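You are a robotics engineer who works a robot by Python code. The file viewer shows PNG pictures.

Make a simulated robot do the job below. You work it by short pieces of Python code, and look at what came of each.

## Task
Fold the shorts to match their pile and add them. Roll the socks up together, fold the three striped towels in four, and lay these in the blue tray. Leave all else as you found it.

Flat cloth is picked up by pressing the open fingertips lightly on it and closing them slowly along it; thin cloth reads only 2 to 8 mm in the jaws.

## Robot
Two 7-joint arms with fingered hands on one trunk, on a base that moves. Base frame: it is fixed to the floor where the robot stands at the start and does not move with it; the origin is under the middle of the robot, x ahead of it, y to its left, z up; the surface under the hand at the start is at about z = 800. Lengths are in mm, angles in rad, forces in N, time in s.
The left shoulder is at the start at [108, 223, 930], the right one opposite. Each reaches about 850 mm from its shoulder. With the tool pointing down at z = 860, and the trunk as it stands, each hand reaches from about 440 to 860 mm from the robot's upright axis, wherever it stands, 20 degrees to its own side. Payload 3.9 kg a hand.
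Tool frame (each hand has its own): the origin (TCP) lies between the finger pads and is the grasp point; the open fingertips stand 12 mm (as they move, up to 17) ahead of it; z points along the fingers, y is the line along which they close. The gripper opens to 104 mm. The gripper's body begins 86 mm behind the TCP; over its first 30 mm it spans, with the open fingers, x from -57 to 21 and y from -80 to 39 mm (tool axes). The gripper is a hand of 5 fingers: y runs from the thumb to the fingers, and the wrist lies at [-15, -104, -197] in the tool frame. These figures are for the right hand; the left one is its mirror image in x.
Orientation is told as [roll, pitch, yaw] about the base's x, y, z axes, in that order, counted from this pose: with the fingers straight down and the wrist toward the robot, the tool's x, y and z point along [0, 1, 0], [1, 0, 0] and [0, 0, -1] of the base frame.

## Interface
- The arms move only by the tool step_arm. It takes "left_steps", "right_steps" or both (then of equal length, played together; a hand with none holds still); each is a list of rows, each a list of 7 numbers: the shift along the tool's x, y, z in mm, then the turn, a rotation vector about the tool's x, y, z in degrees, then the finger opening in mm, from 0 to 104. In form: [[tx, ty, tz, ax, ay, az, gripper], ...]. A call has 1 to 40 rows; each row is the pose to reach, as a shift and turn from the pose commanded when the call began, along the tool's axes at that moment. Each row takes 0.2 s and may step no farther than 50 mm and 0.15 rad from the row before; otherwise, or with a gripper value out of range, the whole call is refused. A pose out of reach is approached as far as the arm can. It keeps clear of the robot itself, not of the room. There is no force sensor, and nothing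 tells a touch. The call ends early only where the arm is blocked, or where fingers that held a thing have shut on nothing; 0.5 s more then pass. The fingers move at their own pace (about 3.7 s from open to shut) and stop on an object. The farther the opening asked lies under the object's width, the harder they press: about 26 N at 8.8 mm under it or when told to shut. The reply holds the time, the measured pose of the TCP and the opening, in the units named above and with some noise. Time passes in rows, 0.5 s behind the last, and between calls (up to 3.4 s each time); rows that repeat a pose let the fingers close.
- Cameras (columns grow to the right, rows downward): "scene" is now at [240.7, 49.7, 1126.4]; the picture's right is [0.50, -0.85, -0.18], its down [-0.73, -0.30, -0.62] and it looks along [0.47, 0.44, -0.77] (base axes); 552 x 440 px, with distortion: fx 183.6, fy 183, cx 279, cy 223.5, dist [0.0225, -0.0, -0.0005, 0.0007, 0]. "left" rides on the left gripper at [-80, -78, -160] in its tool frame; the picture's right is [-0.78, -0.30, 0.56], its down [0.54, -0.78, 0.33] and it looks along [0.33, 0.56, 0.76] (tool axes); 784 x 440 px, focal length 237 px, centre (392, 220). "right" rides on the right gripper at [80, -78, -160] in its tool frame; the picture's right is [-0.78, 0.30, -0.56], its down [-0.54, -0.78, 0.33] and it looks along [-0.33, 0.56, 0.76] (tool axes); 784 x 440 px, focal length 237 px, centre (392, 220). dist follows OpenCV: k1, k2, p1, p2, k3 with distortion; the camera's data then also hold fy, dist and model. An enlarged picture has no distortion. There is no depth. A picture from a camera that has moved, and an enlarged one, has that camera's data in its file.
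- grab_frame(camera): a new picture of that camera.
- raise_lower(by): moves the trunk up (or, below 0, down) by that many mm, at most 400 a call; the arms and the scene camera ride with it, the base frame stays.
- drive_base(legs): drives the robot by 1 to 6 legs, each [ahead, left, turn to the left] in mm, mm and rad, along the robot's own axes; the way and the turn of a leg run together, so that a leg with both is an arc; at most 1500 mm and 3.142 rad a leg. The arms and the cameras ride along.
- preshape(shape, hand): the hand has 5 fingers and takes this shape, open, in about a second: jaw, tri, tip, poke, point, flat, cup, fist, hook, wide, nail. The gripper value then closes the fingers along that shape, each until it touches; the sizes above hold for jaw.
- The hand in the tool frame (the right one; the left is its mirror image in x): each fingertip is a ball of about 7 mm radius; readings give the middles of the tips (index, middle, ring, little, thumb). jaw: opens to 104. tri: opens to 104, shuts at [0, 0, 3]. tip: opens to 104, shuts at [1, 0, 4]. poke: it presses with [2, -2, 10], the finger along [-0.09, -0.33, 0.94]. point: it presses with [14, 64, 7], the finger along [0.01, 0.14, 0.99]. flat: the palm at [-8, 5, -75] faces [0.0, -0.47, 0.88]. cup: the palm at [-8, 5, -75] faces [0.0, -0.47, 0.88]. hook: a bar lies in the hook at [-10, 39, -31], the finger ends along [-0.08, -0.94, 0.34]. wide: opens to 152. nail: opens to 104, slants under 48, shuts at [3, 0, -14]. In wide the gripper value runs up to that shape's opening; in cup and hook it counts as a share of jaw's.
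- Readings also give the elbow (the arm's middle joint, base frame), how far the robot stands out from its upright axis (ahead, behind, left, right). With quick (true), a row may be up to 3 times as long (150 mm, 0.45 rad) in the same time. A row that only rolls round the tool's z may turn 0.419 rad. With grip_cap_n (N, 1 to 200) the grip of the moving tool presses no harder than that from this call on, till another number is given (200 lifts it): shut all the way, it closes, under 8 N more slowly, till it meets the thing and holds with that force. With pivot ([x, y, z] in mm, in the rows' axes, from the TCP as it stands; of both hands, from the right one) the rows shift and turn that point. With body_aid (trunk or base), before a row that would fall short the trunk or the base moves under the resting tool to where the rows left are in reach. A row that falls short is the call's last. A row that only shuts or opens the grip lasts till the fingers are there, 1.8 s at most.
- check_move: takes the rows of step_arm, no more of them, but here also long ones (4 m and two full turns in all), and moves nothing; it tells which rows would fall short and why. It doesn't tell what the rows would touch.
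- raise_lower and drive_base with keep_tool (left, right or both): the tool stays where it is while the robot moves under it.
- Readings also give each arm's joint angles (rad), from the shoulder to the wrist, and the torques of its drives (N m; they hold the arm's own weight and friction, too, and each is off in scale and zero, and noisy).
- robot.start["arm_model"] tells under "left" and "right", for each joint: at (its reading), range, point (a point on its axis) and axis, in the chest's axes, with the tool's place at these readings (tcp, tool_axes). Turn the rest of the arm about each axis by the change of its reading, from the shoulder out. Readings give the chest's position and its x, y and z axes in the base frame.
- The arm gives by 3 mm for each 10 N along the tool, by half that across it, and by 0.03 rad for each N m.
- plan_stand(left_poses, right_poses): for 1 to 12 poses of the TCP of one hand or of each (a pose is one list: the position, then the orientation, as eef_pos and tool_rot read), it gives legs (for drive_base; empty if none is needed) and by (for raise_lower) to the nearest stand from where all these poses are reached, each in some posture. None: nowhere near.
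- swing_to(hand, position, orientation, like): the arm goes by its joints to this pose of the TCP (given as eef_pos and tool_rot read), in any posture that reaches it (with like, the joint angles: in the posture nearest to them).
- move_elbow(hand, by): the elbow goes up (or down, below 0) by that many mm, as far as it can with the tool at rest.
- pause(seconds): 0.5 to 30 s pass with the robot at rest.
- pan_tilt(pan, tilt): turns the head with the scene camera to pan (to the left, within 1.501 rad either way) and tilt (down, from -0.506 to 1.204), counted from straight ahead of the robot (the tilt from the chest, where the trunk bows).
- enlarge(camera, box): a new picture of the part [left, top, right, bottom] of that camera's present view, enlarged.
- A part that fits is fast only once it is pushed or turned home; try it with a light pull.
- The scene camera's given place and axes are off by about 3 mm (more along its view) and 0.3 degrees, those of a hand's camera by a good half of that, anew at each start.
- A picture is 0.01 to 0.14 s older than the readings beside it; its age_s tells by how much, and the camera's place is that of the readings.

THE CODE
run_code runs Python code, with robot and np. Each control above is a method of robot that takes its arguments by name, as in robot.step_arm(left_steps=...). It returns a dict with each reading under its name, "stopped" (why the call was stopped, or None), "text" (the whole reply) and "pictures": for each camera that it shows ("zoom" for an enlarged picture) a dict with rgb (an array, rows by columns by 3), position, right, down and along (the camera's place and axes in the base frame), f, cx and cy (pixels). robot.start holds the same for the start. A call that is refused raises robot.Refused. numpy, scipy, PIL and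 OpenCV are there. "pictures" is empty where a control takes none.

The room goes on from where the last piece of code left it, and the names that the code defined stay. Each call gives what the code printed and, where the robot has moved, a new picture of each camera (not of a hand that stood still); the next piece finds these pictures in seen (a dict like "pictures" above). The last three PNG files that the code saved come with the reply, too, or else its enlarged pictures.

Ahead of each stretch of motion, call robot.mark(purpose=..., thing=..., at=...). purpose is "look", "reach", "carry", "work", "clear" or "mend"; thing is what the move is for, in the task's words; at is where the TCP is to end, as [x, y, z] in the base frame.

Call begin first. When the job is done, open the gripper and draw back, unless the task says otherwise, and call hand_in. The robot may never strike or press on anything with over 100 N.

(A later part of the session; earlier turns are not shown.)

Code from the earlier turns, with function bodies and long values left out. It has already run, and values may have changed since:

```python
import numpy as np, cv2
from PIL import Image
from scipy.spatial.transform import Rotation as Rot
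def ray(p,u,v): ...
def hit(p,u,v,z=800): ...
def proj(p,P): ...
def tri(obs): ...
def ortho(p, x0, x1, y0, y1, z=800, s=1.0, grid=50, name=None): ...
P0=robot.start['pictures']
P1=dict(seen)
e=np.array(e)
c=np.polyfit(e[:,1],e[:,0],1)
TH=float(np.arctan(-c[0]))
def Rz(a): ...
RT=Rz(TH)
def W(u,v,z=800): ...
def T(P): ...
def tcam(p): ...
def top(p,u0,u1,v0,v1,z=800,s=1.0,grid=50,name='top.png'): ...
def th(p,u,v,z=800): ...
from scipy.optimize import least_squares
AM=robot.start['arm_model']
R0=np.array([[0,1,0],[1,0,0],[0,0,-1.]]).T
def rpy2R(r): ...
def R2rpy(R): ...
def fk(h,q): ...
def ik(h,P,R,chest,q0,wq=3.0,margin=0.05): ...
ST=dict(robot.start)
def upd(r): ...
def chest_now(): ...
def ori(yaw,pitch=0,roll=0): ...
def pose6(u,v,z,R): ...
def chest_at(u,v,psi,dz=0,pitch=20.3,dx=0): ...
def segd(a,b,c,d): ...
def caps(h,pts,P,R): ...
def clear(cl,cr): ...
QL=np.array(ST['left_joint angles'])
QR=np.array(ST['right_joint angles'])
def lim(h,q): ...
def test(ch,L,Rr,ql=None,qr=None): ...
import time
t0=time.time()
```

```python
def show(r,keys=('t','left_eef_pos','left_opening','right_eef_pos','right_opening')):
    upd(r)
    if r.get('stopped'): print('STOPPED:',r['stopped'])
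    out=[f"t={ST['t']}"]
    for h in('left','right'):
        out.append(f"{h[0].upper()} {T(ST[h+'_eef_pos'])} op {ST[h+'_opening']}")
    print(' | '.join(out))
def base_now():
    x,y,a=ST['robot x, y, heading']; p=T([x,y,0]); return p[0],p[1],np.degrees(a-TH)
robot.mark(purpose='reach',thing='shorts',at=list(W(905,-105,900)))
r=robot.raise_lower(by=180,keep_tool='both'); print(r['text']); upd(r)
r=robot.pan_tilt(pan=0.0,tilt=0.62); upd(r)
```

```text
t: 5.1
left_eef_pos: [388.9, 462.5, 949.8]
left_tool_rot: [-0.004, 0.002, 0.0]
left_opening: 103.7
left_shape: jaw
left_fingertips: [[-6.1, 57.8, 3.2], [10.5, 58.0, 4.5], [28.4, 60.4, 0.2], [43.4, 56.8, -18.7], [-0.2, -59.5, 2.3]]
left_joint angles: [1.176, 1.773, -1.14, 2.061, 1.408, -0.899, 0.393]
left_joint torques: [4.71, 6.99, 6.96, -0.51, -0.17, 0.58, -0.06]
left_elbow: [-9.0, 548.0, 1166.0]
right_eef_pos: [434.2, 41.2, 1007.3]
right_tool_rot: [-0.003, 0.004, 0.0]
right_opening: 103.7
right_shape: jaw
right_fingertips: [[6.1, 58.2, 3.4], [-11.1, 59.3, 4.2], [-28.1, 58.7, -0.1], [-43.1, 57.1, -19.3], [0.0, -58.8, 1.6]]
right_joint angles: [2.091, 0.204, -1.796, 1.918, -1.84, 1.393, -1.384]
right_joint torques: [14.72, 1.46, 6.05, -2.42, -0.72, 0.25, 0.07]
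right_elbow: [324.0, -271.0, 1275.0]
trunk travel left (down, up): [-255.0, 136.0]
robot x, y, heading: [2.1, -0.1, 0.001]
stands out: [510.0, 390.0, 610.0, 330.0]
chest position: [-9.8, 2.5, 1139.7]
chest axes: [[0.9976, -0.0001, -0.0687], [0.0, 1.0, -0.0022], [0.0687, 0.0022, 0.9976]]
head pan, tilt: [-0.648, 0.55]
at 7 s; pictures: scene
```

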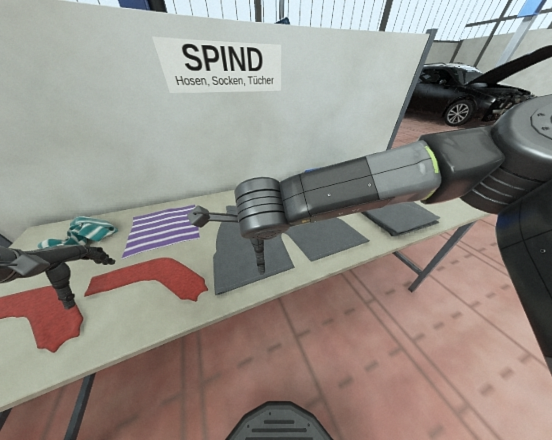

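```python
def chest_at(u,v,psi,dz=180):
    pitch=np.radians(max(0,20.3-16.4*dz/180))
    Rb=RT@Rz(np.radians(psi))
    return W(u,v,0)+Rb@np.array([-31.5+291*np.sin(pitch),2,670+dz+291*np.cos(pitch)]), Rb@Rot.from_euler('y',pitch).as_matrix()
print(chest_at(*base_now()),chest_now())
QL=np.array(ST['left_joint angles']); QR=np.array(ST['right_joint angles'])
def path_ik(h,ch,poses,q0,wq=3.0):
    out=[];q=np.array(q0,float)
    for P,R in poses:
        q,e,p=ik(h,P,R,ch,q,wq); out.append((q,e,p))
    return out
rng=np.random.default_rng(0)
def all_ik(h,P,R,ch,n=14):
    r=np.array(AM[h]['range']); res=[]
    for i in range(n):
        q,e,p=ik(h,P,R,ch,rng.uniform(r[:,0],r[:,1]),wq=0.3,margin=0.15)
        if e<2: res.append((q,p))
    return res
np.set_printoptions(precision=2)
for name,ch,h,P,R in [('Rstart',chest_at(190,50,-40),'right',W(520,10,810),ori(90)),('Rend',chest_at(190,-300,-40),'right',W(520,-595,810),ori(90)),
   ('Rstart-90',chest_at(190,50,-40),'right',W(520,10,810),ori(-90)),('Lstart',chest_at(190,50,-40),'left',W(905,-105,810),ori(-90))]:
    print(name)
    for q,p in all_ik(h,P,R,ch): print('  ',q,T(p[3]).round())
np.set_printoptions(precision=1)
```

```text
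(array([  -9.6,    1.9, 1140.3]), array([[ 1. , -0. ,  0.1],
       [ 0. ,  1. ,  0. ],
       [-0.1,  0. ,  1. ]])) (array([  -9.8,    2.5, 1139.7]), array([[ 1. ,  0. ,  0.1],
       [-0. ,  1. ,  0. ],
       [-0.1, -0. ,  1. ]]))
Rstart
   [ 1.86 -0.25 -2.25  1.5  -0.36  0.54  1.74] [ 365. -262. 1194.]
   [ 0.76 -0.18 -1.01  1.5   1.1  -1.65 -0.95] [ 279. -215.  899.]
Rend
   [ 0.92  0.14 -0.72  1.28  1.3  -1.83 -1.42] [ 242. -676.  933.]
   [ 0.9   0.12 -0.68  1.28  1.27 -1.86 -1.42] [ 243. -670.  929.]
   [ 1.78  0.2  -2.29  1.28 -0.4   0.99  1.33] [ 282. -734. 1170.]
   [ 1.55  0.32 -1.86  1.28 -0.87  1.15  1.58] [ 254. -756. 1104.]
   [ 0.9   0.12 -0.68  1.28 -1.88  1.86  1.72] [ 244. -670.  929.]
Rstart-90
Lstart
   [1.31 0.09 1.22 0.56 2.71 1.46 1.59] [ 622.   42. 1041.]
   [1.43 0.07 1.65 0.56 2.29 1.38 1.48] [ 626.   33. 1070.]
   [ 1.38  0.61 -1.49  0.56  2.11 -1.03 -1.15] [ 672.  161. 1070.]
   [1.62 0.17 2.42 0.56 1.53 1.16 1.4 ] [ 643.   50. 1119.]
   [ 1.25  0.57 -0.99  0.56 -1.47  1.14  2.03] [ 664.  158. 1042.]
   [ 1.59  0.56 -2.26  0.56 -0.26  0.91  1.8 ] [ 675.  144. 1113.]
   [1.31 0.09 1.22 0.56 2.71 1.46 1.59] [ 622.   42. 1041.]
   [ 1.14  0.27  0.32  0.56  0.47 -1.45 -1.28] [ 632.   92. 1004.]
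   [1.31 0.09 1.22 0.56 2.71 1.46 1.59] [ 622.   42. 1041.]
   [1.4  0.07 1.53 0.56 2.41 1.4  1.51] [ 624.   34. 1062.]
at 7 s; pictures: none, as the robot has not moved
```

```python
qlN=np.array([1.25,0.57,-0.99,0.9,1.6,-1.14,-1.0]); qrN=np.array([1.4,0.2,-1.6,1.5,-1.1,1.2,1.7])
def ikc(h,P,R,ch,q0,w=6.0):
    # IK that leans to mid-range joints
    cp,cR=ch
    Pc=cR.T@(np.array(P)-cp); Rc=cR.T@R
    rg=np.array(AM[h]['range']); lo=rg[:,0]+.03; hi=rg[:,1]-.03; mid=rg.mean(1); half=(rg[:,1]-rg[:,0])/2
    def f(q):
        p,r,_=fk(h,q)
        return np.r_[p-Pc,300*Rot.from_matrix(r@Rc.T).as_rotvec(),w*((q-mid)/half)**3]
    s=least_squares(f,np.clip(q0,lo+1e-3,hi-1e-3),bounds=(lo,hi),max_nfev=50)
    return s.x,float(np.linalg.norm(s.fun[:6])),(cR@fk(h,s.x)[2].T).T+cp
np.set_printoptions(precision=2)
for psi in(-20,-30,-40):
  for v in (0,80,160):
    ch=chest_at(200,v,psi)
    PL,RL=W(900,-100,810),ori(-80); PR,RR=W(530,8,810),ori(80)
    ql,el,pl=ikc('left',PL,RL,ch,qlN); qr,er,pr=ikc('right',PR,RR,ch,qrN)
    print('start',psi,v,'L',round(el),ql,'R',round(er),qr,round(lim('right',qr),2),'clr',round(clear(caps('left',pl,PL,RL),caps('right',pr,PR,RR))))
  for v in (-220,-300,-380):
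    ch=chest_at(200,v,psi)
    PL,RL=W(900,-485,820),ori(-90,-15); PR,RR=W(530,-595,820),ori(80,15)
    ql,el,pl=ikc('left',PL,RL,ch,qlN); qr,er,pr=ikc('right',PR,RR,ch,qrN)
    print('  end',psi,v,'L',round(el),ql,'R',round(er),qr,round(lim('right',qr),2),'clr',round(clear(caps('left',pl,PL,RL),caps('right',pr,PR,RR))))
np.set_printoptions(precision=1)
```

```text
start -20 0 L 8 [ 1.37  0.09 -0.77  0.18  1.37 -1.11 -1.19] R 0 [ 2.01 -0.12 -2.41  1.82 -0.04  0.07  1.81] 0.16 clr 102
start -20 80 L 31 [ 1.39 -0.03 -0.97  0.14  1.52 -0.99 -1.11] R 0 [ 1.06  0.44 -1.33  1.89 -1.81  1.11  2.7 ] 0.3 clr 130
start -20 160 L 62 [ 1.4  -0.13 -1.14  0.14  1.62 -0.87 -1.  ] R 0 [ 1.15  0.65 -1.38  1.89 -1.6   1.04  2.5 ] 0.5 clr 151
  end -20 -220 L 95 [ 1.46 -0.19 -1.23  0.13  1.49 -1.04 -1.  ] R 0 [ 1.18  1.   -1.37  1.41 -0.85  1.25  1.54] 0.76 clr 274
  end -20 -300 L 61 [ 1.46 -0.09 -1.24  0.14  1.54 -1.13 -1.09] R 0 [ 1.13  0.96 -1.34  1.63 -0.96  1.08  1.74] 0.88 clr 274
  end -20 -380 L 33 [ 1.45  0.01 -1.03  0.14  1.37 -1.23 -1.19] R 0 [ 1.13  0.87 -1.39  1.78 -1.11  0.92  1.96] 0.73 clr 274
start -30 0 L 0 [ 1.18  0.49 -0.85  0.73  1.44 -1.13 -0.9 ] R 0 [ 1.03  0.04 -1.36  1.69 -1.91  1.19  2.71] 0.29 clr 126
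start -30 80 L 1 [ 1.33  0.19 -0.77  0.29  1.33 -1.08 -1.03] R 0 [ 1.15  0.26 -1.42  1.74 -1.71  1.1   2.59] 0.41 clr 131
start -30 160 L 30 [ 1.4   0.04 -1.04  0.14  1.57 -0.93 -1.  ] R 0 [ 1.28  0.44 -1.53  1.74 -1.48  1.01  2.38] 0.62 clr 157
  end -30 -220 L 64 [ 1.45 -0.02 -1.06  0.14  1.35 -1.11 -0.99] R 0 [ 1.29  0.72 -1.47  1.21 -0.84  1.32  1.5 ] 0.69 clr 274
  end -30 -300 L 30 [ 1.44  0.08 -0.98  0.14  1.32 -1.2  -1.09] R 0 [ 1.23  0.7  -1.43  1.46 -0.95  1.15  1.7 ] 0.85 clr 274
  end -30 -380 L 3 [ 1.41  0.22 -0.93  0.22  1.3  -1.3  -1.15] R 0 [ 1.21  0.63 -1.45  1.62 -1.08  1.    1.91] 0.89 clr 274
start -40 0 L 0 [ 1.01  0.8  -0.78  1.03  1.48 -1.09 -0.75] R 0 [ 1.16 -0.11 -1.52  1.56 -1.74  1.09  2.62] 0.29 clr 143
start -40 80 L 0 [ 1.13  0.59 -0.82  0.81  1.39 -1.08 -0.74] R 0 [ 1.27  0.07 -1.57  1.6  -1.55  1.03  2.46] 0.48 clr 162
start -40 160 L 1 [ 1.31  0.27 -0.73  0.32  1.27 -1.03 -0.92] R 0 [ 1.33  0.23 -1.59  1.57 -1.38  1.03  2.25] 0.63 clr 155
  end -40 -220 L 32 [ 1.44  0.16 -0.96  0.14  1.3  -1.17 -1.  ] R 0 [ 1.35  0.42 -1.54  0.96 -0.81  1.41  1.42] 0.59 clr 274
  end -40 -300 L 1 [ 1.39  0.33 -0.94  0.29  1.31 -1.28 -1.02] R 0 [ 1.3   0.44 -1.5   1.25 -0.92  1.23  1.63] 0.77 clr 274
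  end -40 -380 L 0 [ 1.29  0.67 -1.12  0.78  1.51 -1.28 -0.87] R 0 [ 1.26  0.39 -1.5   1.44 -1.03  1.09  1.83] 0.79 clr 274
at 7 s; pictures: none, as the robot has not moved
```

```python
P2=dict(seen)
robot.mark(purpose='look',thing='room between trunk and table',at=list(ST['right_eef_pos']))
r=robot.pan_tilt(pan=0.0,tilt=1.2); upd(r)
r=robot.grab_frame(camera='scene'); p=r['pictures']['scene']; print(p['position'],p['along'])
im=p['rgb'].copy()
im=cv2.resize(im,None,fx=2,fy=2,interpolation=cv2.INTER_CUBIC)
for rad,col in((100,(255,0,0)),(150,(0,255,0)),(200,(0,0,255))):
    a=np.linspace(-np.pi,np.pi,100); uv=proj(p,np.stack([rad*np.cos(a),rad*np.sin(a),0*a+790],1))*2
    for q in uv: cv2.circle(im,(int(q[0]),int(q[1])),1,col,-1)
Image.fromarray(im).save('a.png')
```

```text
[  78.6    2.9 1319.1] [ 0.3 -0.  -1. ]
at 8 s; pictures: scene, a.png
```

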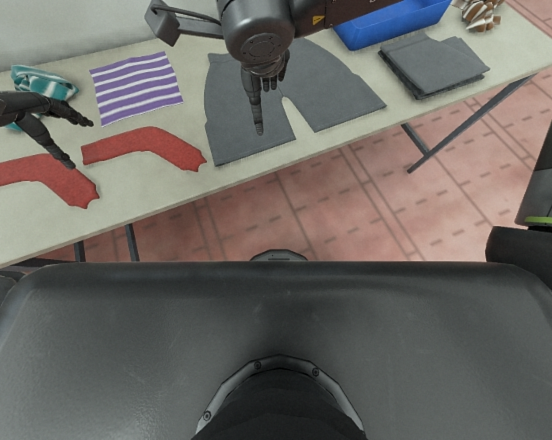

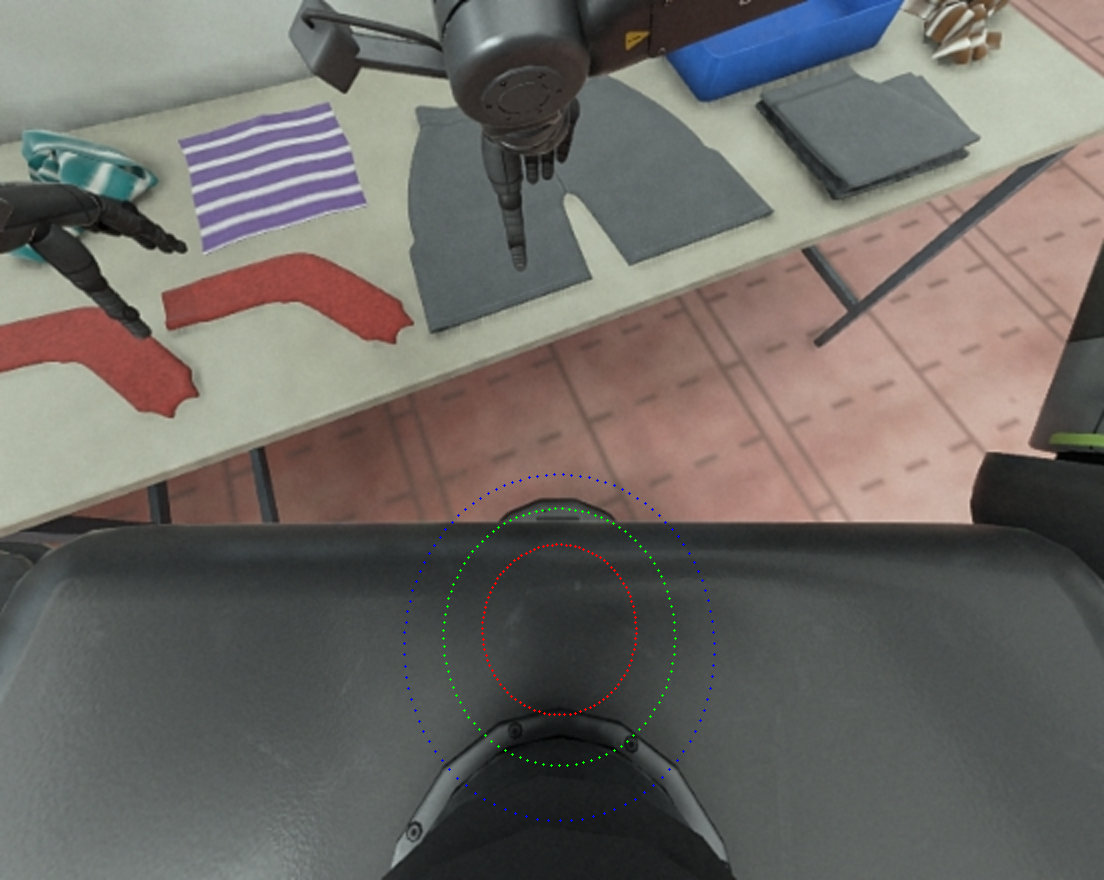

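```python
P3=dict(seen)
top(P3['scene'],380,1200,-1400,750,name='o1.png',s=0.7,grid=100,z=803)
np.set_printoptions(precision=2)
print(ori(-90,0,20)[:,2]@RT, ori(90,0,-20)[:,2]@RT)
for dz,u0,psi,v,sh in [(180,200,-40,0,280),(180,200,-45,0,280),(180,200,-45,40,300),(180,200,-50,40,300),(100,200,-40,40,260),(100,200,-35,20,260)]:
    print(dz,u0,psi,v,sh)
    ql,qr=qlN,qrN
    for nm,vb,L,Rr in [('grasp',v,((895,-98,810),ori(-85)),((530,8,810),ori(75))),
                       ('up',v,((895,-155,900),ori(-85,0,10)),((530,-130,990),ori(75))),
                       ('end',v-sh,((895,-490,820),ori(-85,-10,15)),((530,-595,820),ori(80,15)))]:
        ch=chest_at(u0,vb,psi,dz)
        ql,el,pl=ikc('left',W(*L[0]),L[1],ch,ql); qr,er,pr=ikc('right',W(*Rr[0]),Rr[1],ch,qr)
        print('   ',nm,'L',round(el),ql,'R',round(er),qr,round(lim('right',qr),2),'clr',round(clear(caps('left',pl,W(*L[0]),L[1]),caps('right',pr,W(*Rr[0]),Rr[1]))),T(pr[3]).round())
np.set_printoptions(precision=1)
```

```text
[ 0.34  0.   -0.94] [ 0.34 -0.   -0.94]
180 200 -40 0 280
    grasp L 0 [ 1.02  0.8  -0.79  1.    1.53 -1.13 -0.86] R 0 [ 1.07 -0.1  -1.45  1.6  -1.88  1.15  2.71] 0.29 clr 143 [ 321. -324.  965.]
    up L 0 [ 1.25  0.81 -1.01  1.18  1.42 -1.08 -0.61] R 0 [ 1.97  0.2  -1.8   1.7  -0.82  0.86  2.37] 0.6 clr 176 [ 284. -421. 1239.]
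    end L 0 [ 1.24  0.54 -1.08  0.91  1.18 -1.05 -0.62] R 0 [ 1.31  0.44 -1.51  1.19 -0.89  1.28  1.58] 0.73 clr 232 [ 221. -747. 1041.]
180 200 -45 0 280
    grasp L 0 [ 0.9   0.93 -0.7   1.11  1.55 -1.11 -0.82] R 0 [ 1.11 -0.18 -1.51  1.54 -1.81  1.11  2.66] 0.23 clr 145 [ 312. -318.  979.]
    up L 0 [ 1.19  0.96 -0.97  1.29  1.44 -1.06 -0.56] R 0 [ 1.93  0.1  -1.75  1.62 -0.83  0.92  2.33] 0.51 clr 176 [ 273. -409. 1229.]
    end L 0 [ 1.2   0.7  -1.08  1.05  1.19 -1.05 -0.54] R 0 [ 1.33  0.3  -1.53  1.06 -0.87  1.32  1.53] 0.68 clr 232 [ 222. -727. 1043.]
180 200 -45 40 300
    grasp L 0 [ 0.98  0.84 -0.75  1.04  1.51 -1.1  -0.79] R 0 [ 1.18 -0.08 -1.53  1.56 -1.71  1.08  2.6 ] 0.32 clr 160 [ 301. -308.  994.]
    up L 0 [ 1.24  0.85 -1.    1.19  1.4  -1.07 -0.55] R 0 [ 1.88  0.18 -1.71  1.59 -0.85  1.01  2.27] 0.58 clr 176 [ 258. -389. 1212.]
    end L 0 [ 1.22  0.64 -1.07  0.98  1.18 -1.05 -0.55] R 0 [ 1.35  0.29 -1.54  0.99 -0.85  1.37  1.48] 0.64 clr 232 [ 225. -706. 1047.]
180 200 -50 40 300
    grasp L 0 [ 0.84  0.97 -0.65  1.14  1.53 -1.08 -0.75] R 0 [ 1.2  -0.17 -1.57  1.49 -1.65  1.07  2.53] 0.23 clr 161 [ 290. -297. 1002.]
    up L 0 [ 1.17  1.   -0.96  1.3   1.41 -1.05 -0.5 ] R 0 [ 1.85  0.08 -1.68  1.51 -0.85  1.06  2.22] 0.48 clr 176 [ 248. -373. 1206.]
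    end L 0 [ 1.17  0.79 -1.06  1.11  1.19 -1.04 -0.48] R 0 [ 1.36  0.14 -1.56  0.83 -0.84  1.43  1.42] 0.54 clr 232 [ 230. -681. 1048.]
100 200 -40 40 260
    grasp L 0 [ 1.34  0.91 -0.97  1.24  1.6  -1.17 -0.61] R 0 [ 2.23 -0.18 -2.09  1.81 -0.66  0.34  2.43] 0.22 clr 135 [ 375. -299. 1182.]
    up L 0 [ 1.61  0.84 -1.15  1.29  1.49 -1.18 -0.45] R 0 [ 2.23  0.3  -1.68  1.73 -0.71  1.03  2.4 ] 0.6 clr 176 [ 274. -415. 1189.]
    end L 0 [ 1.57  0.53 -1.22  1.01  1.26 -1.16 -0.45] R 0 [ 1.63  0.58 -1.55  1.31 -0.76  1.36  1.64] 0.65 clr 232 [ 217. -737. 1009.]
100 200 -35 20 260
    grasp L 0 [ 1.38  0.81 -1.01  1.17  1.61 -1.19 -0.66] R 0 [ 2.34 -0.21 -2.17  1.86 -0.36  0.22  2.26] 0.19 clr 130 [ 395. -285. 1211.]
    up L 0 [ 1.62  0.74 -1.15  1.24  1.5  -1.18 -0.5 ] R 0 [ 2.28  0.36 -1.73  1.82 -0.71  0.95  2.48] 0.52 clr 176 [ 291. -436. 1200.]
    end L 0 [ 1.58  0.43 -1.23  0.95  1.27 -1.16 -0.5 ] R 0 [ 1.59  0.72 -1.51  1.48 -0.8   1.29  1.72] 0.72 clr 232 [ 217. -770. 1004.]
at 8 s; pictures: o1.png
```

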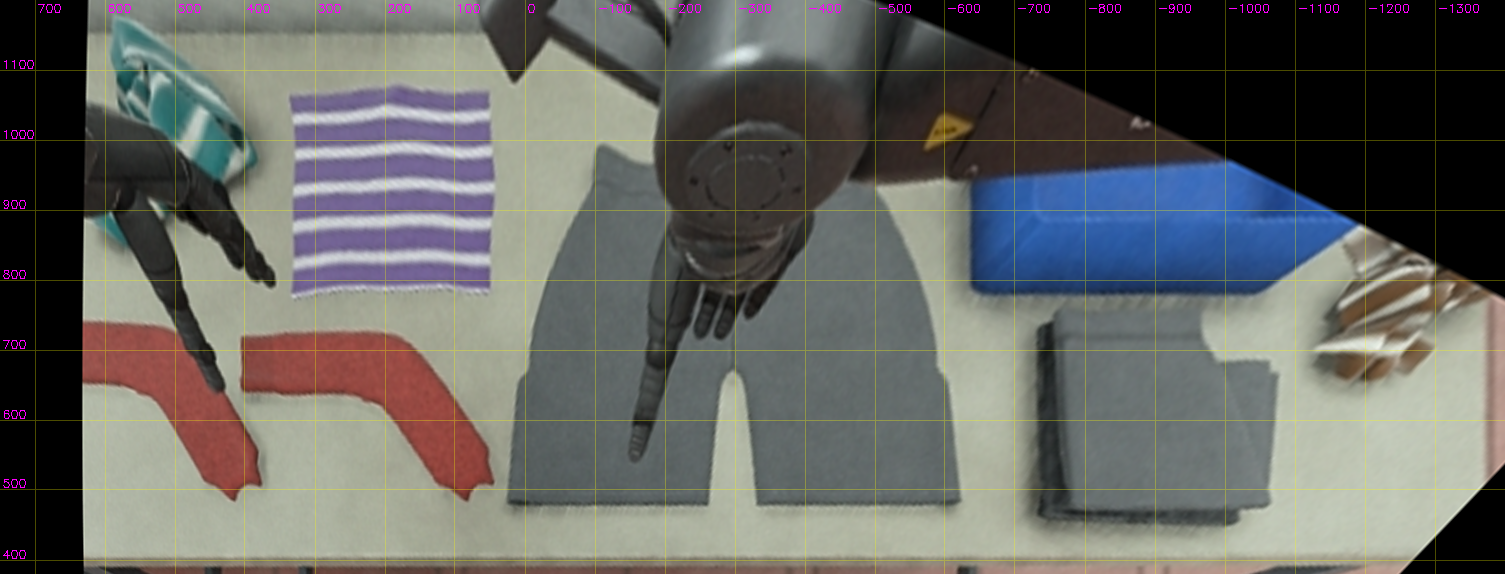

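```python
from scipy.spatial.transform import Slerp
from scipy.interpolate import PchipInterpolator
CMD={}; OP={'left':104.,'right':104.}
def meas(h): return np.array(ST[h+'_eef_pos'],float), rpy2R(ST[h+'_tool_rot'])
def sync(hs=('left','right')):
    for h in hs: CMD[h]=meas(h)
sync()
def leg_to(u,v,psi):
    x,y,a=ST['robot x, y, heading']; G=W(u,v,0); d=Rz(-a)@(G-np.array([x,y,0])); t=np.radians(psi)+TH-a
    if abs(t)<1e-4: return [float(d[0]),float(d[1]),0.]
    V=np.array([[np.sin(t),-(1-np.cos(t))],[1-np.cos(t),np.sin(t)]])/t
    al=np.linalg.solve(V,d[:2]); return [float(al[0]),float(al[1]),float(t)]
def drive(u,v,psi,keep=None):
    kw=dict(keep_tool=keep) if keep else {}
    r=robot.drive_base(legs=[leg_to(u,v,psi)],**kw); show(r); sync(); print('base',np.array(base_now())); return r
def plan(L=None,R=None,v=38.,w=0.12,n=None,ease=True,hold=0):
    # waypoints: (uvz, Rot or None, opening or None); smooth path from the commanded pose
    hs={h:x for h,x in(('left',L),('right',R)) if x}
    K=len(next(iter(hs.values()))); D={}; seg=np.zeros(K)
    for h,ws in hs.items():
        Ps=[CMD[h][0]];Rs=[CMD[h][1]];Os=[OP[h]]
        for wp in ws:
            Ps.append(W(*wp[0])); Rs.append(wp[1] if len(wp)>1 and wp[1] is not None else Rs[-1]); Os.append(wp[2] if len(wp)>2 and wp[2] is not None else Os[-1])
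        D[h]=(np.array(Ps),Rs,np.array(Os,float))
        for k in range(K):
            seg[k]=max(seg[k],np.linalg.norm(Ps[k+1]-Ps[k])/v,Rot.from_matrix(Rs[k+1]@Rs[k].T).magnitude()/w,0.3)
    s=np.r_[0,np.cumsum(seg)]
    N=n or max(1,int(np.ceil(s[-1]*(1.15 if ease else 1)))+(1 if ease else 0))
    while True:
        t=np.arange(1,N+1)/N
        if ease and N>3:
            vel=np.minimum(1,np.minimum(np.arange(1,N+1),np.arange(N,0,-1))/2.2); t=np.cumsum(vel)/vel.sum()
        ss=np.minimum(t*s[-1],s[-1]); out={}; ok=True
        for h,(Ps,Rs,Os) in D.items():
            pp=PchipInterpolator(s,(RT.T@Ps.T).T)(ss)@RT.T if K>1 else Ps[0]+np.outer(ss/s[-1],Ps[1]-Ps[0])
            rr=Slerp(s,Rot.from_matrix(np.array(Rs)))(ss).as_matrix(); oo=np.interp(ss,s,Os)
            out[h]=[(pp[i],rr[i],oo[i]) for i in range(N)]+[(pp[-1],rr[-1],oo[-1])]*hold
            a=[CMD[h]]+[(x[0],x[1]) for x in out[h]]
            for i in range(N):
                if np.linalg.norm(a[i+1][0]-a[i][0])>49 or Rot.from_matrix(a[i+1][1]@a[i][1].T).magnitude()>0.147: ok=False
        if ok: return out
        N+=1
def rows_of(h,seq):
    P,R=CMD[h]
    return [[float(x) for x in np.r_[R.T@(p-P),np.degrees(Rot.from_matrix(R.T@r).as_rotvec()),np.clip(o,0,152)]] for p,r,o in seq]
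def chk(pl):
    r=robot.check_move(**{h+'_steps':rows_of(h,s[:40]) for h,s in pl.items()}); print('CHECK:',r['text']); return r
def run(pl,quiet=False,**kw):
    n=len(next(iter(pl.values())))
    for i in range(0,n,40):
        r=robot.step_arm(**{h+'_steps':rows_of(h,s[i:i+40]) for h,s in pl.items()},**kw); upd(r)
        if r.get('stopped'):
            print(r['text']); sync(pl.keys())
            for h,s in pl.items(): OP[h]=s[i:i+40][-1][2]
            return r
        for h,s in pl.items():
            e=s[i:i+40][-1]; CMD[h]=(e[0],e[1]); OP[h]=e[2]
    if not quiet:
        show(r)
        for h in pl: print('   ',h,'meas-cmd',T(meas(h)[0]-CMD[h][0]),'rot',np.round(np.degrees(Rot.from_matrix(meas(h)[1]@CMD[h][1].T).as_rotvec()),1),'q',ST[h+'_joint angles'],'elbow',T(ST[h+'_elbow']))
    return r
def go(L=None,R=None,v=38.,w=0.12,n=None,ease=True,hold=0,quiet=False,**kw): return run(plan(L,R,v,w,n,ease,hold),quiet,**kw)
def mark(p,t,uvz): robot.mark(purpose=p,thing=t,at=[float(x) for x in W(*uvz)])
def look(u,v,z=800):
    cp,cR=chest_now(); d=cR.T@(W(u,v,z)-(cp+cR@np.array([40,0,230])))
    r=robot.pan_tilt(pan=float(np.clip(np.arctan2(d[1],d[0]),-1.5,1.5)),tilt=float(np.clip(np.arctan2(-d[2],np.hypot(d[0],d[1])),-.5,1.2))); upd(r)
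def grab(c): return robot.grab_frame(camera=c)['pictures'][c]
def zoom(c,box): return robot.enlarge(camera=c,box=[int(b) for b in box])['pictures']['zoom']
def zoom_at(c,uvz,half=60,name=None,sc=1.5):
    p=grab(c); u,v=proj(p,W(*uvz))[0]; H,Wd=p['rgb'].shape[:2]; hy=half*H/Wd
    u=np.clip(u,half,Wd-half); v=np.clip(v,hy,H-hy)
    z=zoom(c,[u-half,v-hy,u+half,v+hy])
    if name: Image.fromarray(z['rgb']).resize((int(Wd*sc),int(H*sc)),Image.LANCZOS).save(name)
    return z
mark('reach','shorts',(895,-110,900))
print(leg_to(200,30,-42))
drive(200,30,-42)
look(700,-250)
```

```text
[151.4794412206968, 132.79464510624905, -0.33607252945583593]
t=10.2 | L [796.2 114.5 950.4] op 103.7 | R [ 547.7 -228.9 1008.3] op 103.7
base [196.   33.7 -41.9]
at 12 s; pictures: scene, right, left
```

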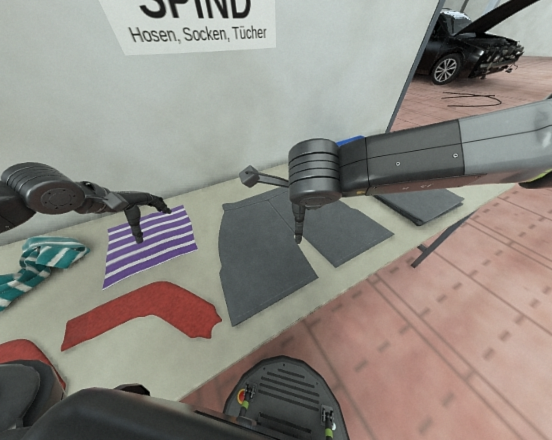

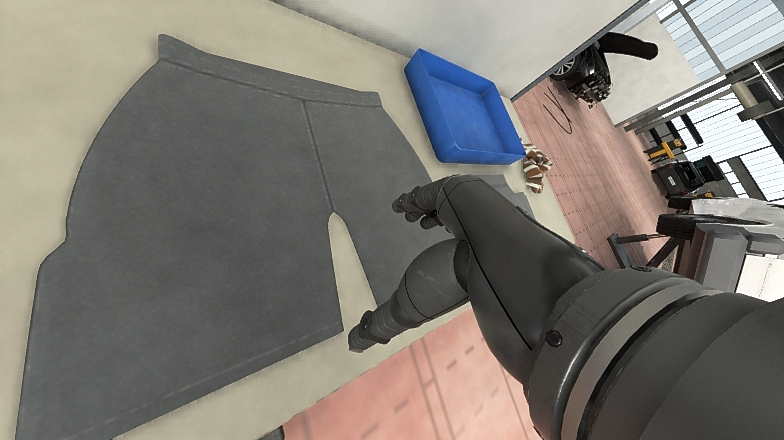

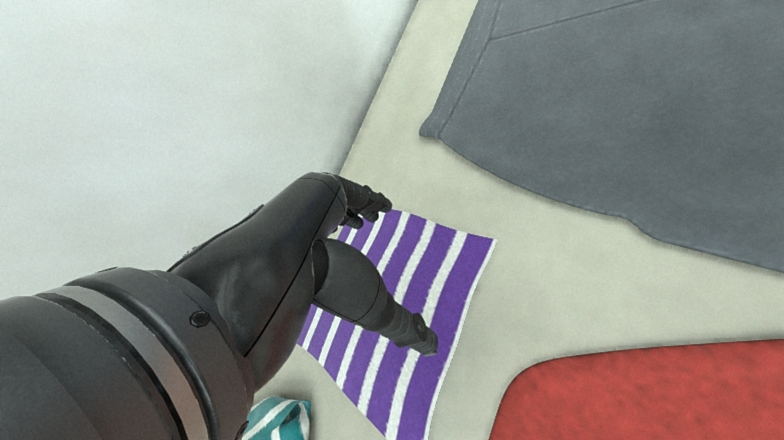

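```python
P4=dict(seen)
a=top(P4['left'],450,1000,-350,150,z=804,s=1.2,name=None); b=top(P4['right'],450,1000,-350,150,z=804,s=1.2,name=None)
Image.fromarray(np.hstack([a,b])).save('a.png')
def ttri(obs):
    P,e=tri(obs); return T(P),np.round(e,1)
print('seam/waist',ttri([(P4['left'],491,39.5),(P4['right'],303,99)]))
print('waist corner',ttri([(P4['left'],419,133),(P4['right'],159.5,35)]))
print('band low corner',ttri([(P4['left'],439,139),(P4['right'],158.5,59)]))
print('notch',ttri([(P4['left'],623,217),(P4['right'],65.5,240)]))
print('towel corner',ttri([(P4['left'],496,239),(P0['left'],440,99),(P0['right'],226.5,63)]))
zoom_at('left',(900,-110,805),half=110,name='b.png',sc=1.2)
pl=plan(L=[((895,-120,850),ori(-85),60)],R=[((535,-20,850),ori(75),60)])
print(len(pl['left'])); chk(pl)
```

```text
seam/waist (array([ 885.8, -289.8,  813.3]), array([1.6, 1.6]))
waist corner (array([ 947.9, -102.5,  818.4]), array([0.6, 0.6]))
band low corner (array([910.4, -97.2, 810.4]), array([1.1, 1.1]))
notch (array([665.4, -11. , 806. ]), array([0.8, 0.8]))
towel corner (array([772.2,  44.2, 806.6]), array([1. , 2.3, 2.2]))
21
CHECK: right hand would fall short: row 17, 18, 19, 20, 21 (row 17: joint 7 at its end (1 is at the shoulder); short by 8.0 mm and 0.07 rad; another posture of the arm reaches the last pose; with body_aid the robot looks for a place from which the rows are in reach)
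left fingertips at the last pose, as now bent (base frame): [[893.0, 182.0, 848.0], [909.0, 189.0, 847.0], [924.0, 196.0, 851.0], [936.0, 205.0, 870.0], [844.0, 288.0, 849.0]]
right fingertips at the last pose, as now bent (base frame): [[487.0, 245.0, 848.0], [504.0, 248.0, 847.0], [520.0, 251.0, 851.0], [535.0, 251.0, 870.0], [509.0, 130.0, 849.0]]
at 12 s; pictures: scene, a.png, b.png
```

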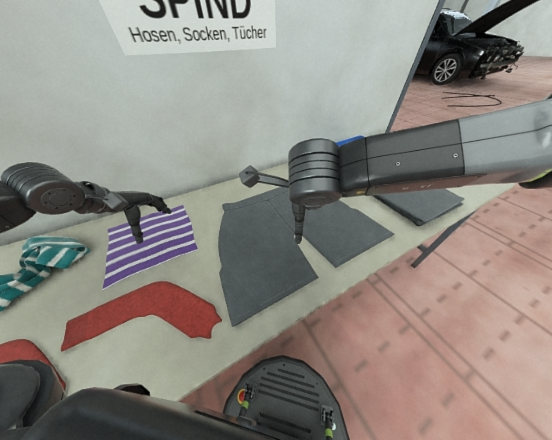

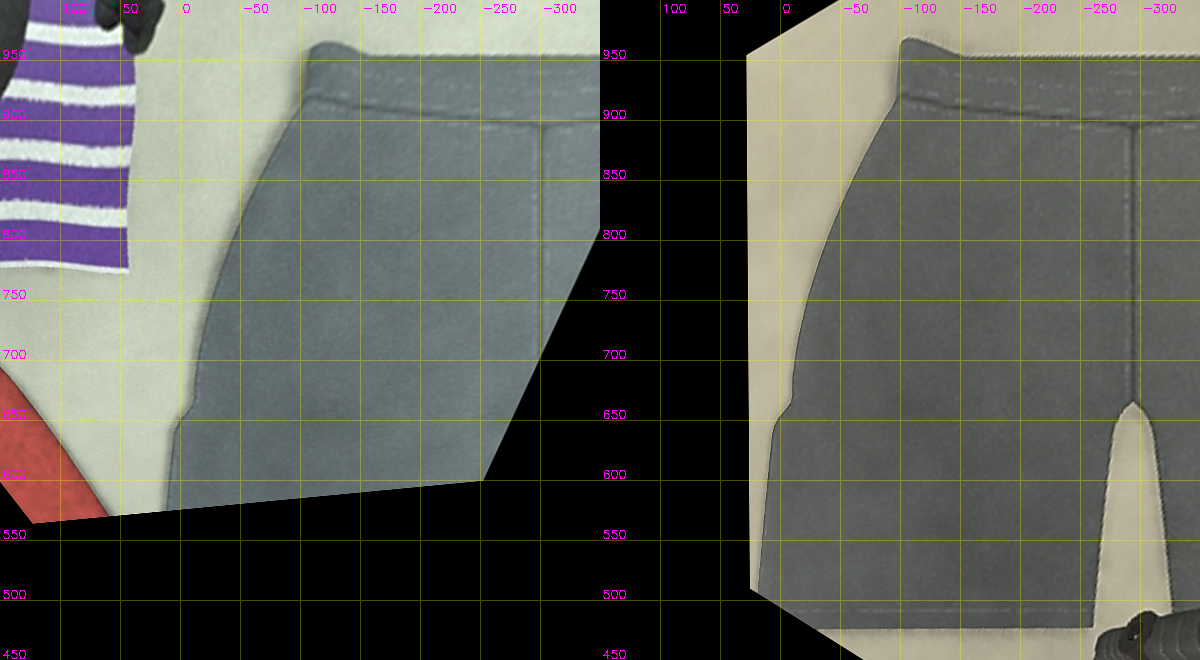

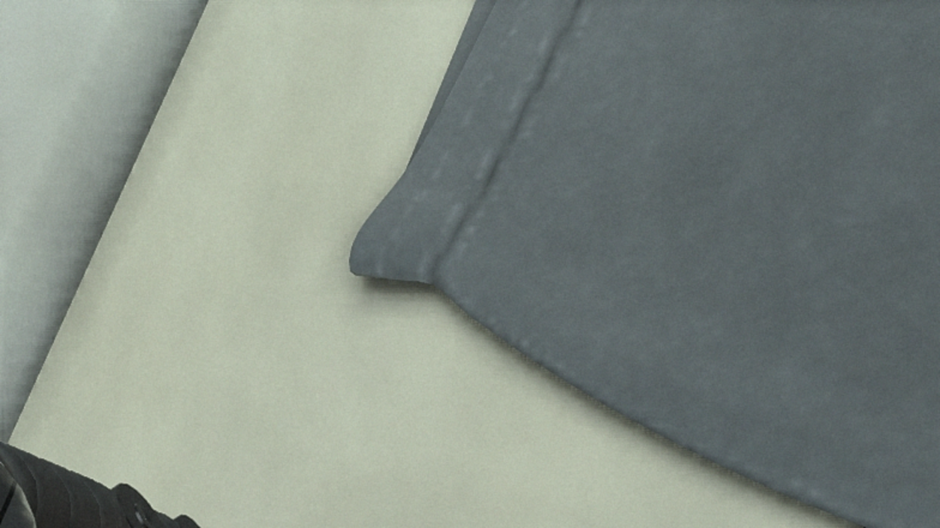

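```python
np.set_printoptions(precision=2)
ch=chest_now(); cp,cR=ch
qt,e,p=ikc('right',W(535,-20,920),ori(75),ch,[1.3,0,-1.5,1.6,1.6,-1.1,-0.5]); print(qt,e,T(p[3]))
qg,e,p=ikc('right',W(535,-20,810),ori(75),ch,qt); print(qg,e,T(p[3]))
q0=np.array(ST['right_joint angles'])
pl_,Rl_,ptl=fk('left',ST['left_joint angles']); cl=caps('left',(cR@ptl.T).T+cp,cR@pl_+cp,cR@Rl_)
for t in np.linspace(0,1,11):
    P,R,pts=fk('right',q0+(qt-q0)*t); P=cR@P+cp; R=cR@R; pts=(cR@pts.T).T+cp
    print(round(t,1),T(P).round(),T(P+R@[80,-78,-160]).round(),round(clear(cl,caps('right',pts,P,R))))
for yaw in(-45,0,45,90,120):
    q,e,p=ikc('right',W(720,-200,810),ori(yaw),chest_at(200,0,0),qg); print(yaw,q,round(e))
np.set_printoptions(precision=1)
```

```text
[ 1.46 -0.01 -1.45  1.67  1.66 -1.11 -0.43] 0.06525049678591409 [ 324.86 -351.76 1080.37]
[ 1.17 -0.01 -1.49  1.58  1.43 -1.09 -0.56] 0.06333959691271862 [ 302.48 -332.83  991.32]
0.0 [ 546. -230. 1010.] [ 542. -118. 1170.] 213
0.1 [ 524. -124.  986.] [ 548. -102. 1178.] 198
0.2 [ 513.  -28. 1013.] [ 563. -104. 1186.] 183
0.3 [ 526.   36. 1072.] [ 580. -118. 1180.] 125
0.4 [ 566.   56. 1133.] [ 591. -136. 1156.] 79
0.5 [ 622.   38. 1166.] [ 589. -148. 1117.] 53
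0.6 [ 674.    0. 1152.] [ 571. -147. 1075.] 51
0.7 [ 699.  -35. 1095.] [ 537. -132. 1044.] 71
0.8 [ 683.  -51. 1017.] [ 497. -109. 1034.] 104
0.9 [624. -42. 950.] [ 461.  -87. 1048.] 127
1.0 [535. -20. 920.] [ 437.  -75. 1080.] 151
-45 [ 1.44  0.62 -1.72  1.74  0.76 -1.6   2.  ] 0
0 [ 1.09  0.84 -1.28  1.86  0.63 -1.21  1.08] 0
45 [ 0.98  0.87 -1.05  1.67  1.24 -0.96 -0.12] 0
90 [ 1.12  0.72 -1.1   1.27  1.77 -1.29 -1.19] 0
120 [ 1.3   0.56 -1.33  0.97  1.94 -1.56 -1.74] 0
at 12 s; pictures: none, as the robot has not moved
```

```python
mark('reach','shorts',(535,-20,810))
p6=pose6(535,-20,920,ori(75))
r=robot.swing_to(hand='right',position=p6[:3],orientation=p6[3:],like=[float(x) for x in qt]); show(r); print(ST['right_joint angles'])
sync(['right'])
pl=plan(L=[((880,-90,880),ori(-78),65),((890,-118,835),ori(-85),60)],R=[((535,-20,870),ori(75),65),((535,-20,835),ori(75),60)])
c=chk(pl)
if 'short' not in c['text']:
    run(pl); print(ST['left_fingertips'],ST['right_fingertips'],ST['left_joint torques'],ST['right_joint torques'])
```

```text
t=16.9 | L [796.3 114.8 950.4] op 103.7 | R [535.5 -19.5 919.3] op 103.7
[1.431, -0.01, -1.428, 1.676, 1.627, -1.138, -0.421]
CHECK: every row is in reach
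left fingertips at the last pose, as now bent (base frame): [[888.0, 182.0, 833.0], [903.0, 189.0, 832.0], [919.0, 196.0, 836.0], [931.0, 205.0, 855.0], [838.0, 288.0, 834.0]]
right fingertips at the last pose, as now bent (base frame): [[487.0, 245.0, 833.0], [503.0, 248.0, 832.0], [520.0, 251.0, 836.0], [535.0, 251.0, 855.0], [509.0, 130.0, 833.0]]
t=20.1 | L [ 889.8 -118.3  836.3] op 58.4 | R [535.2 -20.4 835.3] op 60.7
    left meas-cmd [-0.2 -0.3  1.3] rot [ 0.2 -0.1  0.1] q [1.203, 0.84, -1.082, 1.051, 1.649, -1.04, -0.723] elbow [ 683.4  206.3 1047. ]
    right meas-cmd [ 0.2 -0.4  0.3] rot [ 0.2  0.  -0.1] q [1.285, 0.005, -1.531, 1.63, 1.515, -1.04, -0.506] elbow [ 311.  -346.6 1023. ]
[[-6.0, 37.4, 3.9], [11.2, 36.7, 4.5], [26.5, 38.2, 0.0], [42.7, 38.7, -12.7], [0.3, -36.8, 2.9]] [[5.4, 37.5, 3.6], [-10.6, 36.7, 4.1], [-26.9, 38.8, -0.4], [-42.5, 40.4, -13.1], [0.4, -37.9, 3.0]] [14.35, 4.97, 5.8, 1.98, 0.38, 0.6, 0.02] [13.97, -3.06, 6.87, 1.79, 0.23, 0.7, 0.07]
at 20 s; pictures: scene, right, left
```

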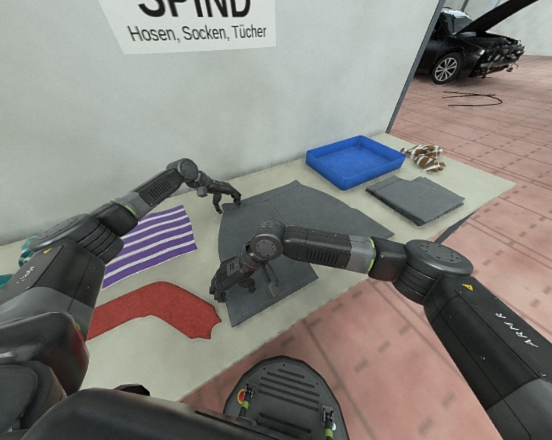

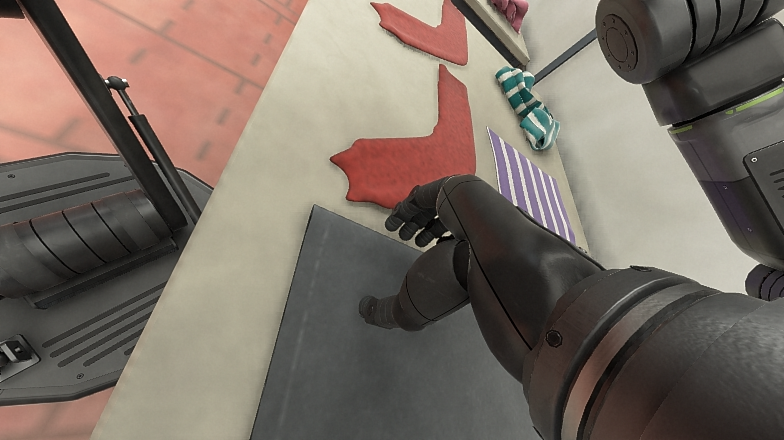

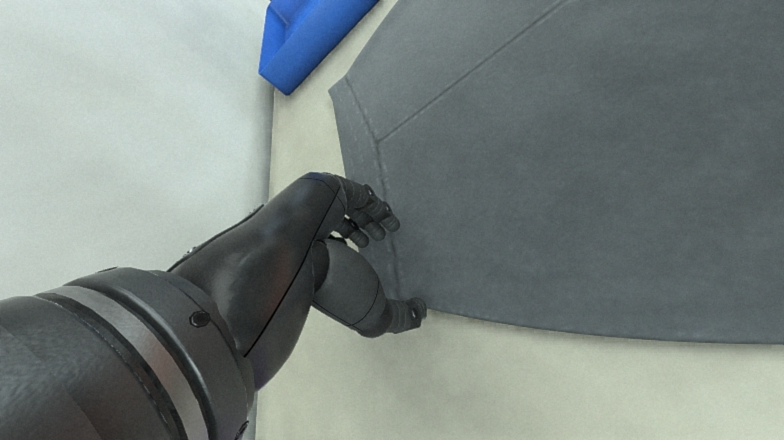

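```python
P5=dict(seen)
print('hem corner',ttri([(P5['right'],314.5,204.5),(P0['right'],191.5,235.5),(P0['left'],668,131)]))
print('seam/waist',ttri([(P4['left'],491,39.5),(P4['right'],303,99),(P5['left'],378,142)]))
def jac(h):
    cp,cR=chest_now(); q=np.array(ST[h+'_joint angles']); p0,r0,_=fk(h,q); J=np.zeros((6,7))
    for i in range(7):
        d=q.copy(); d[i]+=1e-4; p,r,_=fk(h,d); J[:3,i]=RT.T@cR@(p-p0)/1e-4/1000; J[3:,i]=RT.T@cR@Rot.from_matrix(r@r0.T).as_rotvec()/1e-4
    return J
def force(h,tau0):
    J=jac(h)[:3]; return -np.linalg.lstsq(J.T,np.array(ST[h+'_joint torques'])-tau0,rcond=None)[0]
tau={h:np.array(ST[h+'_joint torques']) for h in('left','right')}
go(L=[((888,-121,816),None,50)],R=[((535,-21,815),None,50)],v=8)
for h in tau: print(h,force(h,tau[h]),ST[h+'_joint torques'],ST[h+'_fingertips'])
```

```text
hem corner (array([473.7,  21.1, 812.3]), array([1.1, 1. , 0.8]))
seam/waist (array([ 886.6, -290.2,  811.9]), array([1.5, 2. , 1.1]))
t=22.0 | L [ 887.9 -121.8  816.8] op 50.0 | R [534.2 -21.3 816.4] op 50.2
    left meas-cmd [-0.1 -0.8  0.8] rot [ 0.3 -0.   0.1] q [1.171, 0.817, -1.082, 1.023, 1.648, -1.007, -0.745] elbow [ 681.   200.8 1039. ]
    right meas-cmd [-0.8 -0.3  1.4] rot [ 0.3  0.  -0.1] q [1.26, 0.009, -1.566, 1.611, 1.503, -1.007, -0.532] elbow [ 308.2 -345.4 1017. ]
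left [ 0.1 -0.4 -0.9] [14.93, 5.17, 5.78, 1.93, 0.48, 0.52, -0.03] [[-5.5, 31.9, 4.2], [10.9, 32.2, 4.5], [26.7, 33.1, -0.3], [42.9, 34.2, -12.0], [0.2, -32.8, 3.0]]
right [ 2.3  2.1 -1.4] [14.26, -2.05, 6.56, 2.35, 0.17, 0.61, 0.14] [[6.2, 32.0, 3.9], [-11.4, 31.4, 3.8], [-27.4, 33.0, -0.2], [-42.8, 34.9, -12.3], [-0.6, -33.0, 2.6]]
at 22 s; pictures: scene, right, left
```

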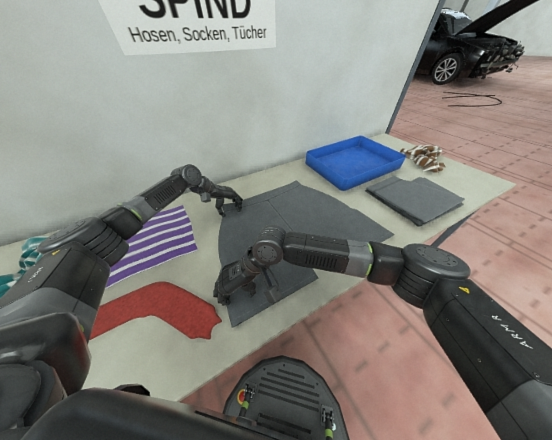

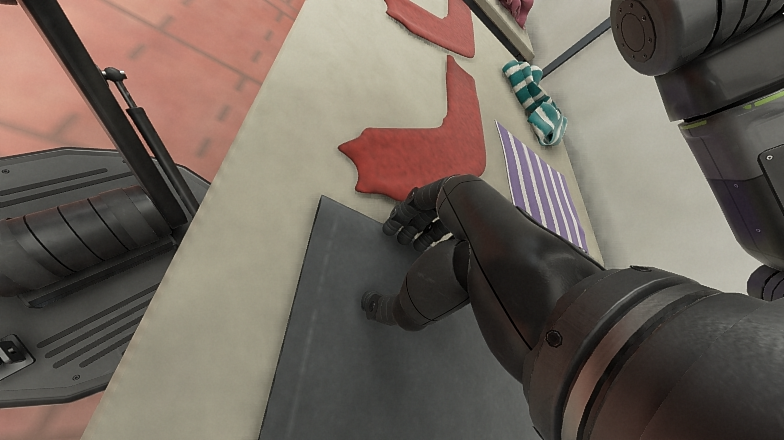

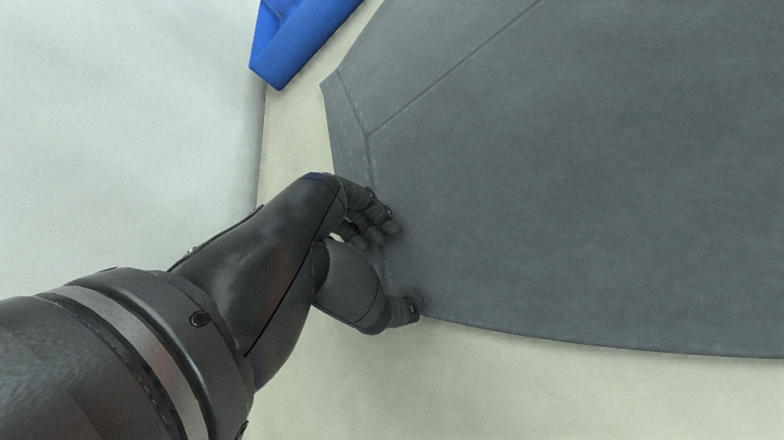

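```python
tau={h:np.array(ST[h+'_joint torques']) for h in('left','right')}
go(L=[((888,-121,812),None,50)],R=[((535,-21,811.5),None,50)],n=2)
for h in tau: print(h,force(h,tau[h]),ST[h+'_joint torques'],ST[h+'_fingertips'])
zoom_at('left',(888,-121,810),half=90,name='a.png',sc=1)
zoom_at('right',(535,-21,810),half=90,name='b.png',sc=1);
```

```text
t=23.4 | L [ 887.7 -121.6  813.6] op 50.2 | R [534.4 -21.1 813.7] op 49.6
    left meas-cmd [-0.3 -0.6  1.6] rot [ 0.1 -0.3  0.1] q [1.162, 0.815, -1.079, 1.018, 1.649, -1.0, -0.754] elbow [ 681.   200.8 1037. ]
    right meas-cmd [-0.6 -0.1  2.2] rot [ 0.2  0.  -0.1] q [1.255, 0.007, -1.567, 1.604, 1.501, -1.004, -0.538] elbow [ 308.6 -344.5 1015. ]
left [0.1 0.5 3.1] [13.12, 4.64, 4.9, 1.68, 0.26, 0.3, -0.06] [[-5.5, 31.9, 4.2], [10.9, 32.2, 4.5], [26.7, 33.1, -0.3], [42.9, 34.2, -12.0], [0.2, -32.8, 3.0]]
right [-2.3 -2.6  4.2] [13.45, -3.06, 5.58, 1.41, 0.15, 0.4, 0.09] [[6.2, 32.0, 3.9], [-11.4, 31.4, 3.8], [-27.4, 33.0, -0.2], [-42.8, 34.9, -12.3], [-0.6, -33.0, 2.6]]
at 23 s; pictures: scene, left, a.png, b.png
```

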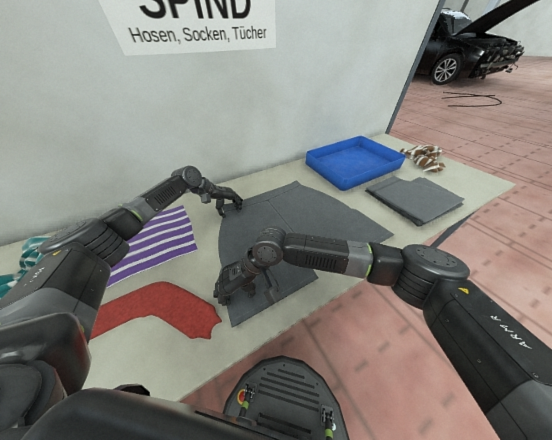

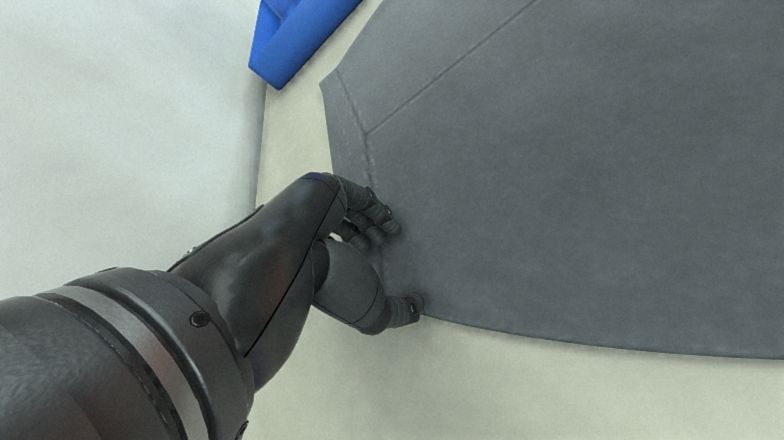

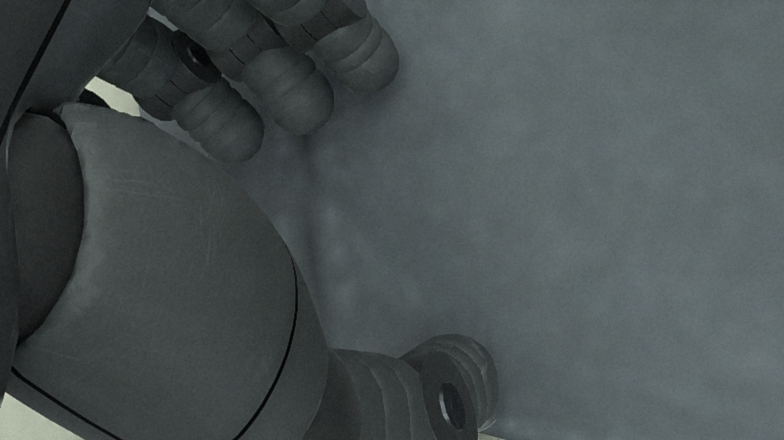

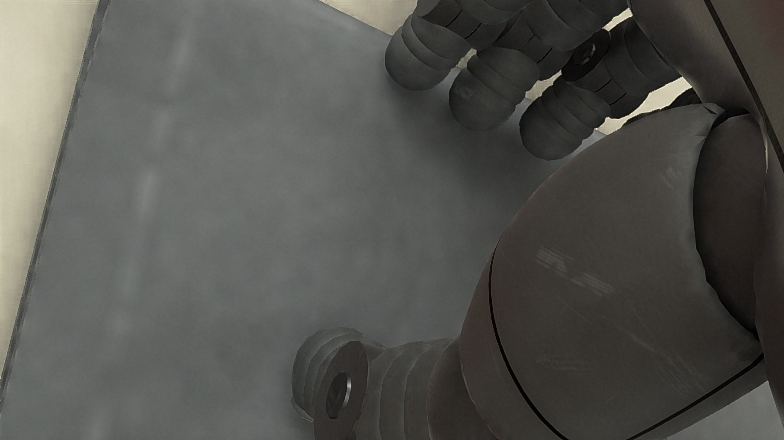

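```python
def close_rows(spec,step=4.,hold=3,dzend=0):
    # spec: hand -> (uvz_start, uvz_end, R); closes from the present opening to 0
    n=int(np.ceil(max(OP[h] for h in spec)/step)); out={}
    for h,(a,b,R) in spec.items():
        a=np.array(a,float); b=np.array(b,float); seq=[(W(*a),R,OP[h])]
        for i in range(1,n+1):
            o=OP[h]*(1-i/n); seq.append((W(*(a+(b-a)*i/n)),R,o))
        out[h]=seq+[seq[-1]]*hold
    return out
mark('work','shorts',(888,-121,810))
run(close_rows({'left':((888,-121,810.3),(888,-121,810.3),ori(-85,1.2)),'right':((535,-21,810),(535,-21,810),ori(75,1.2))}))
for h in tau: print(h,force(h,tau[h]),ST[h+'_fingertips'])
zoom_at('left',(888,-121,810),half=110,name='a.png',sc=1)
zoom_at('right',(535,-21,810),half=110,name='b.png',sc=1);
```

```text
t=27.7 | L [ 887.8 -121.7  813.6] op 6.5 | R [535.8 -20.6 815. ] op 6.9
    left meas-cmd [-0.2 -0.7  3.3] rot [-0.2 -0.1  0.1] q [1.147, 0.82, -1.063, 1.019, 1.67, -0.986, -0.773] elbow [ 680.   203.4 1035. ]
    right meas-cmd [0.8 0.4 5. ] rot [ 0.2 -0.4 -0.1] q [1.248, 0.014, -1.56, 1.607, 1.503, -0.991, -0.552] elbow [ 306.  -345.6 1013. ]
left [ 0.5 -0.7  5.2] [[-8.0, 12.3, 4.8], [12.4, 10.1, 3.0], [26.5, 6.7, 1.2], [43.4, 7.9, -11.5], [-3.6, -0.4, 0.2]]
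right [ 1.3 -1.8  8.5] [[8.1, 10.5, 4.4], [-10.5, 11.9, 4.2], [-26.4, 7.3, 0.0], [-43.1, 7.9, -12.1], [1.5, -4.9, 0.6]]
at 28 s; pictures: scene, right, left, a.png, b.png
```

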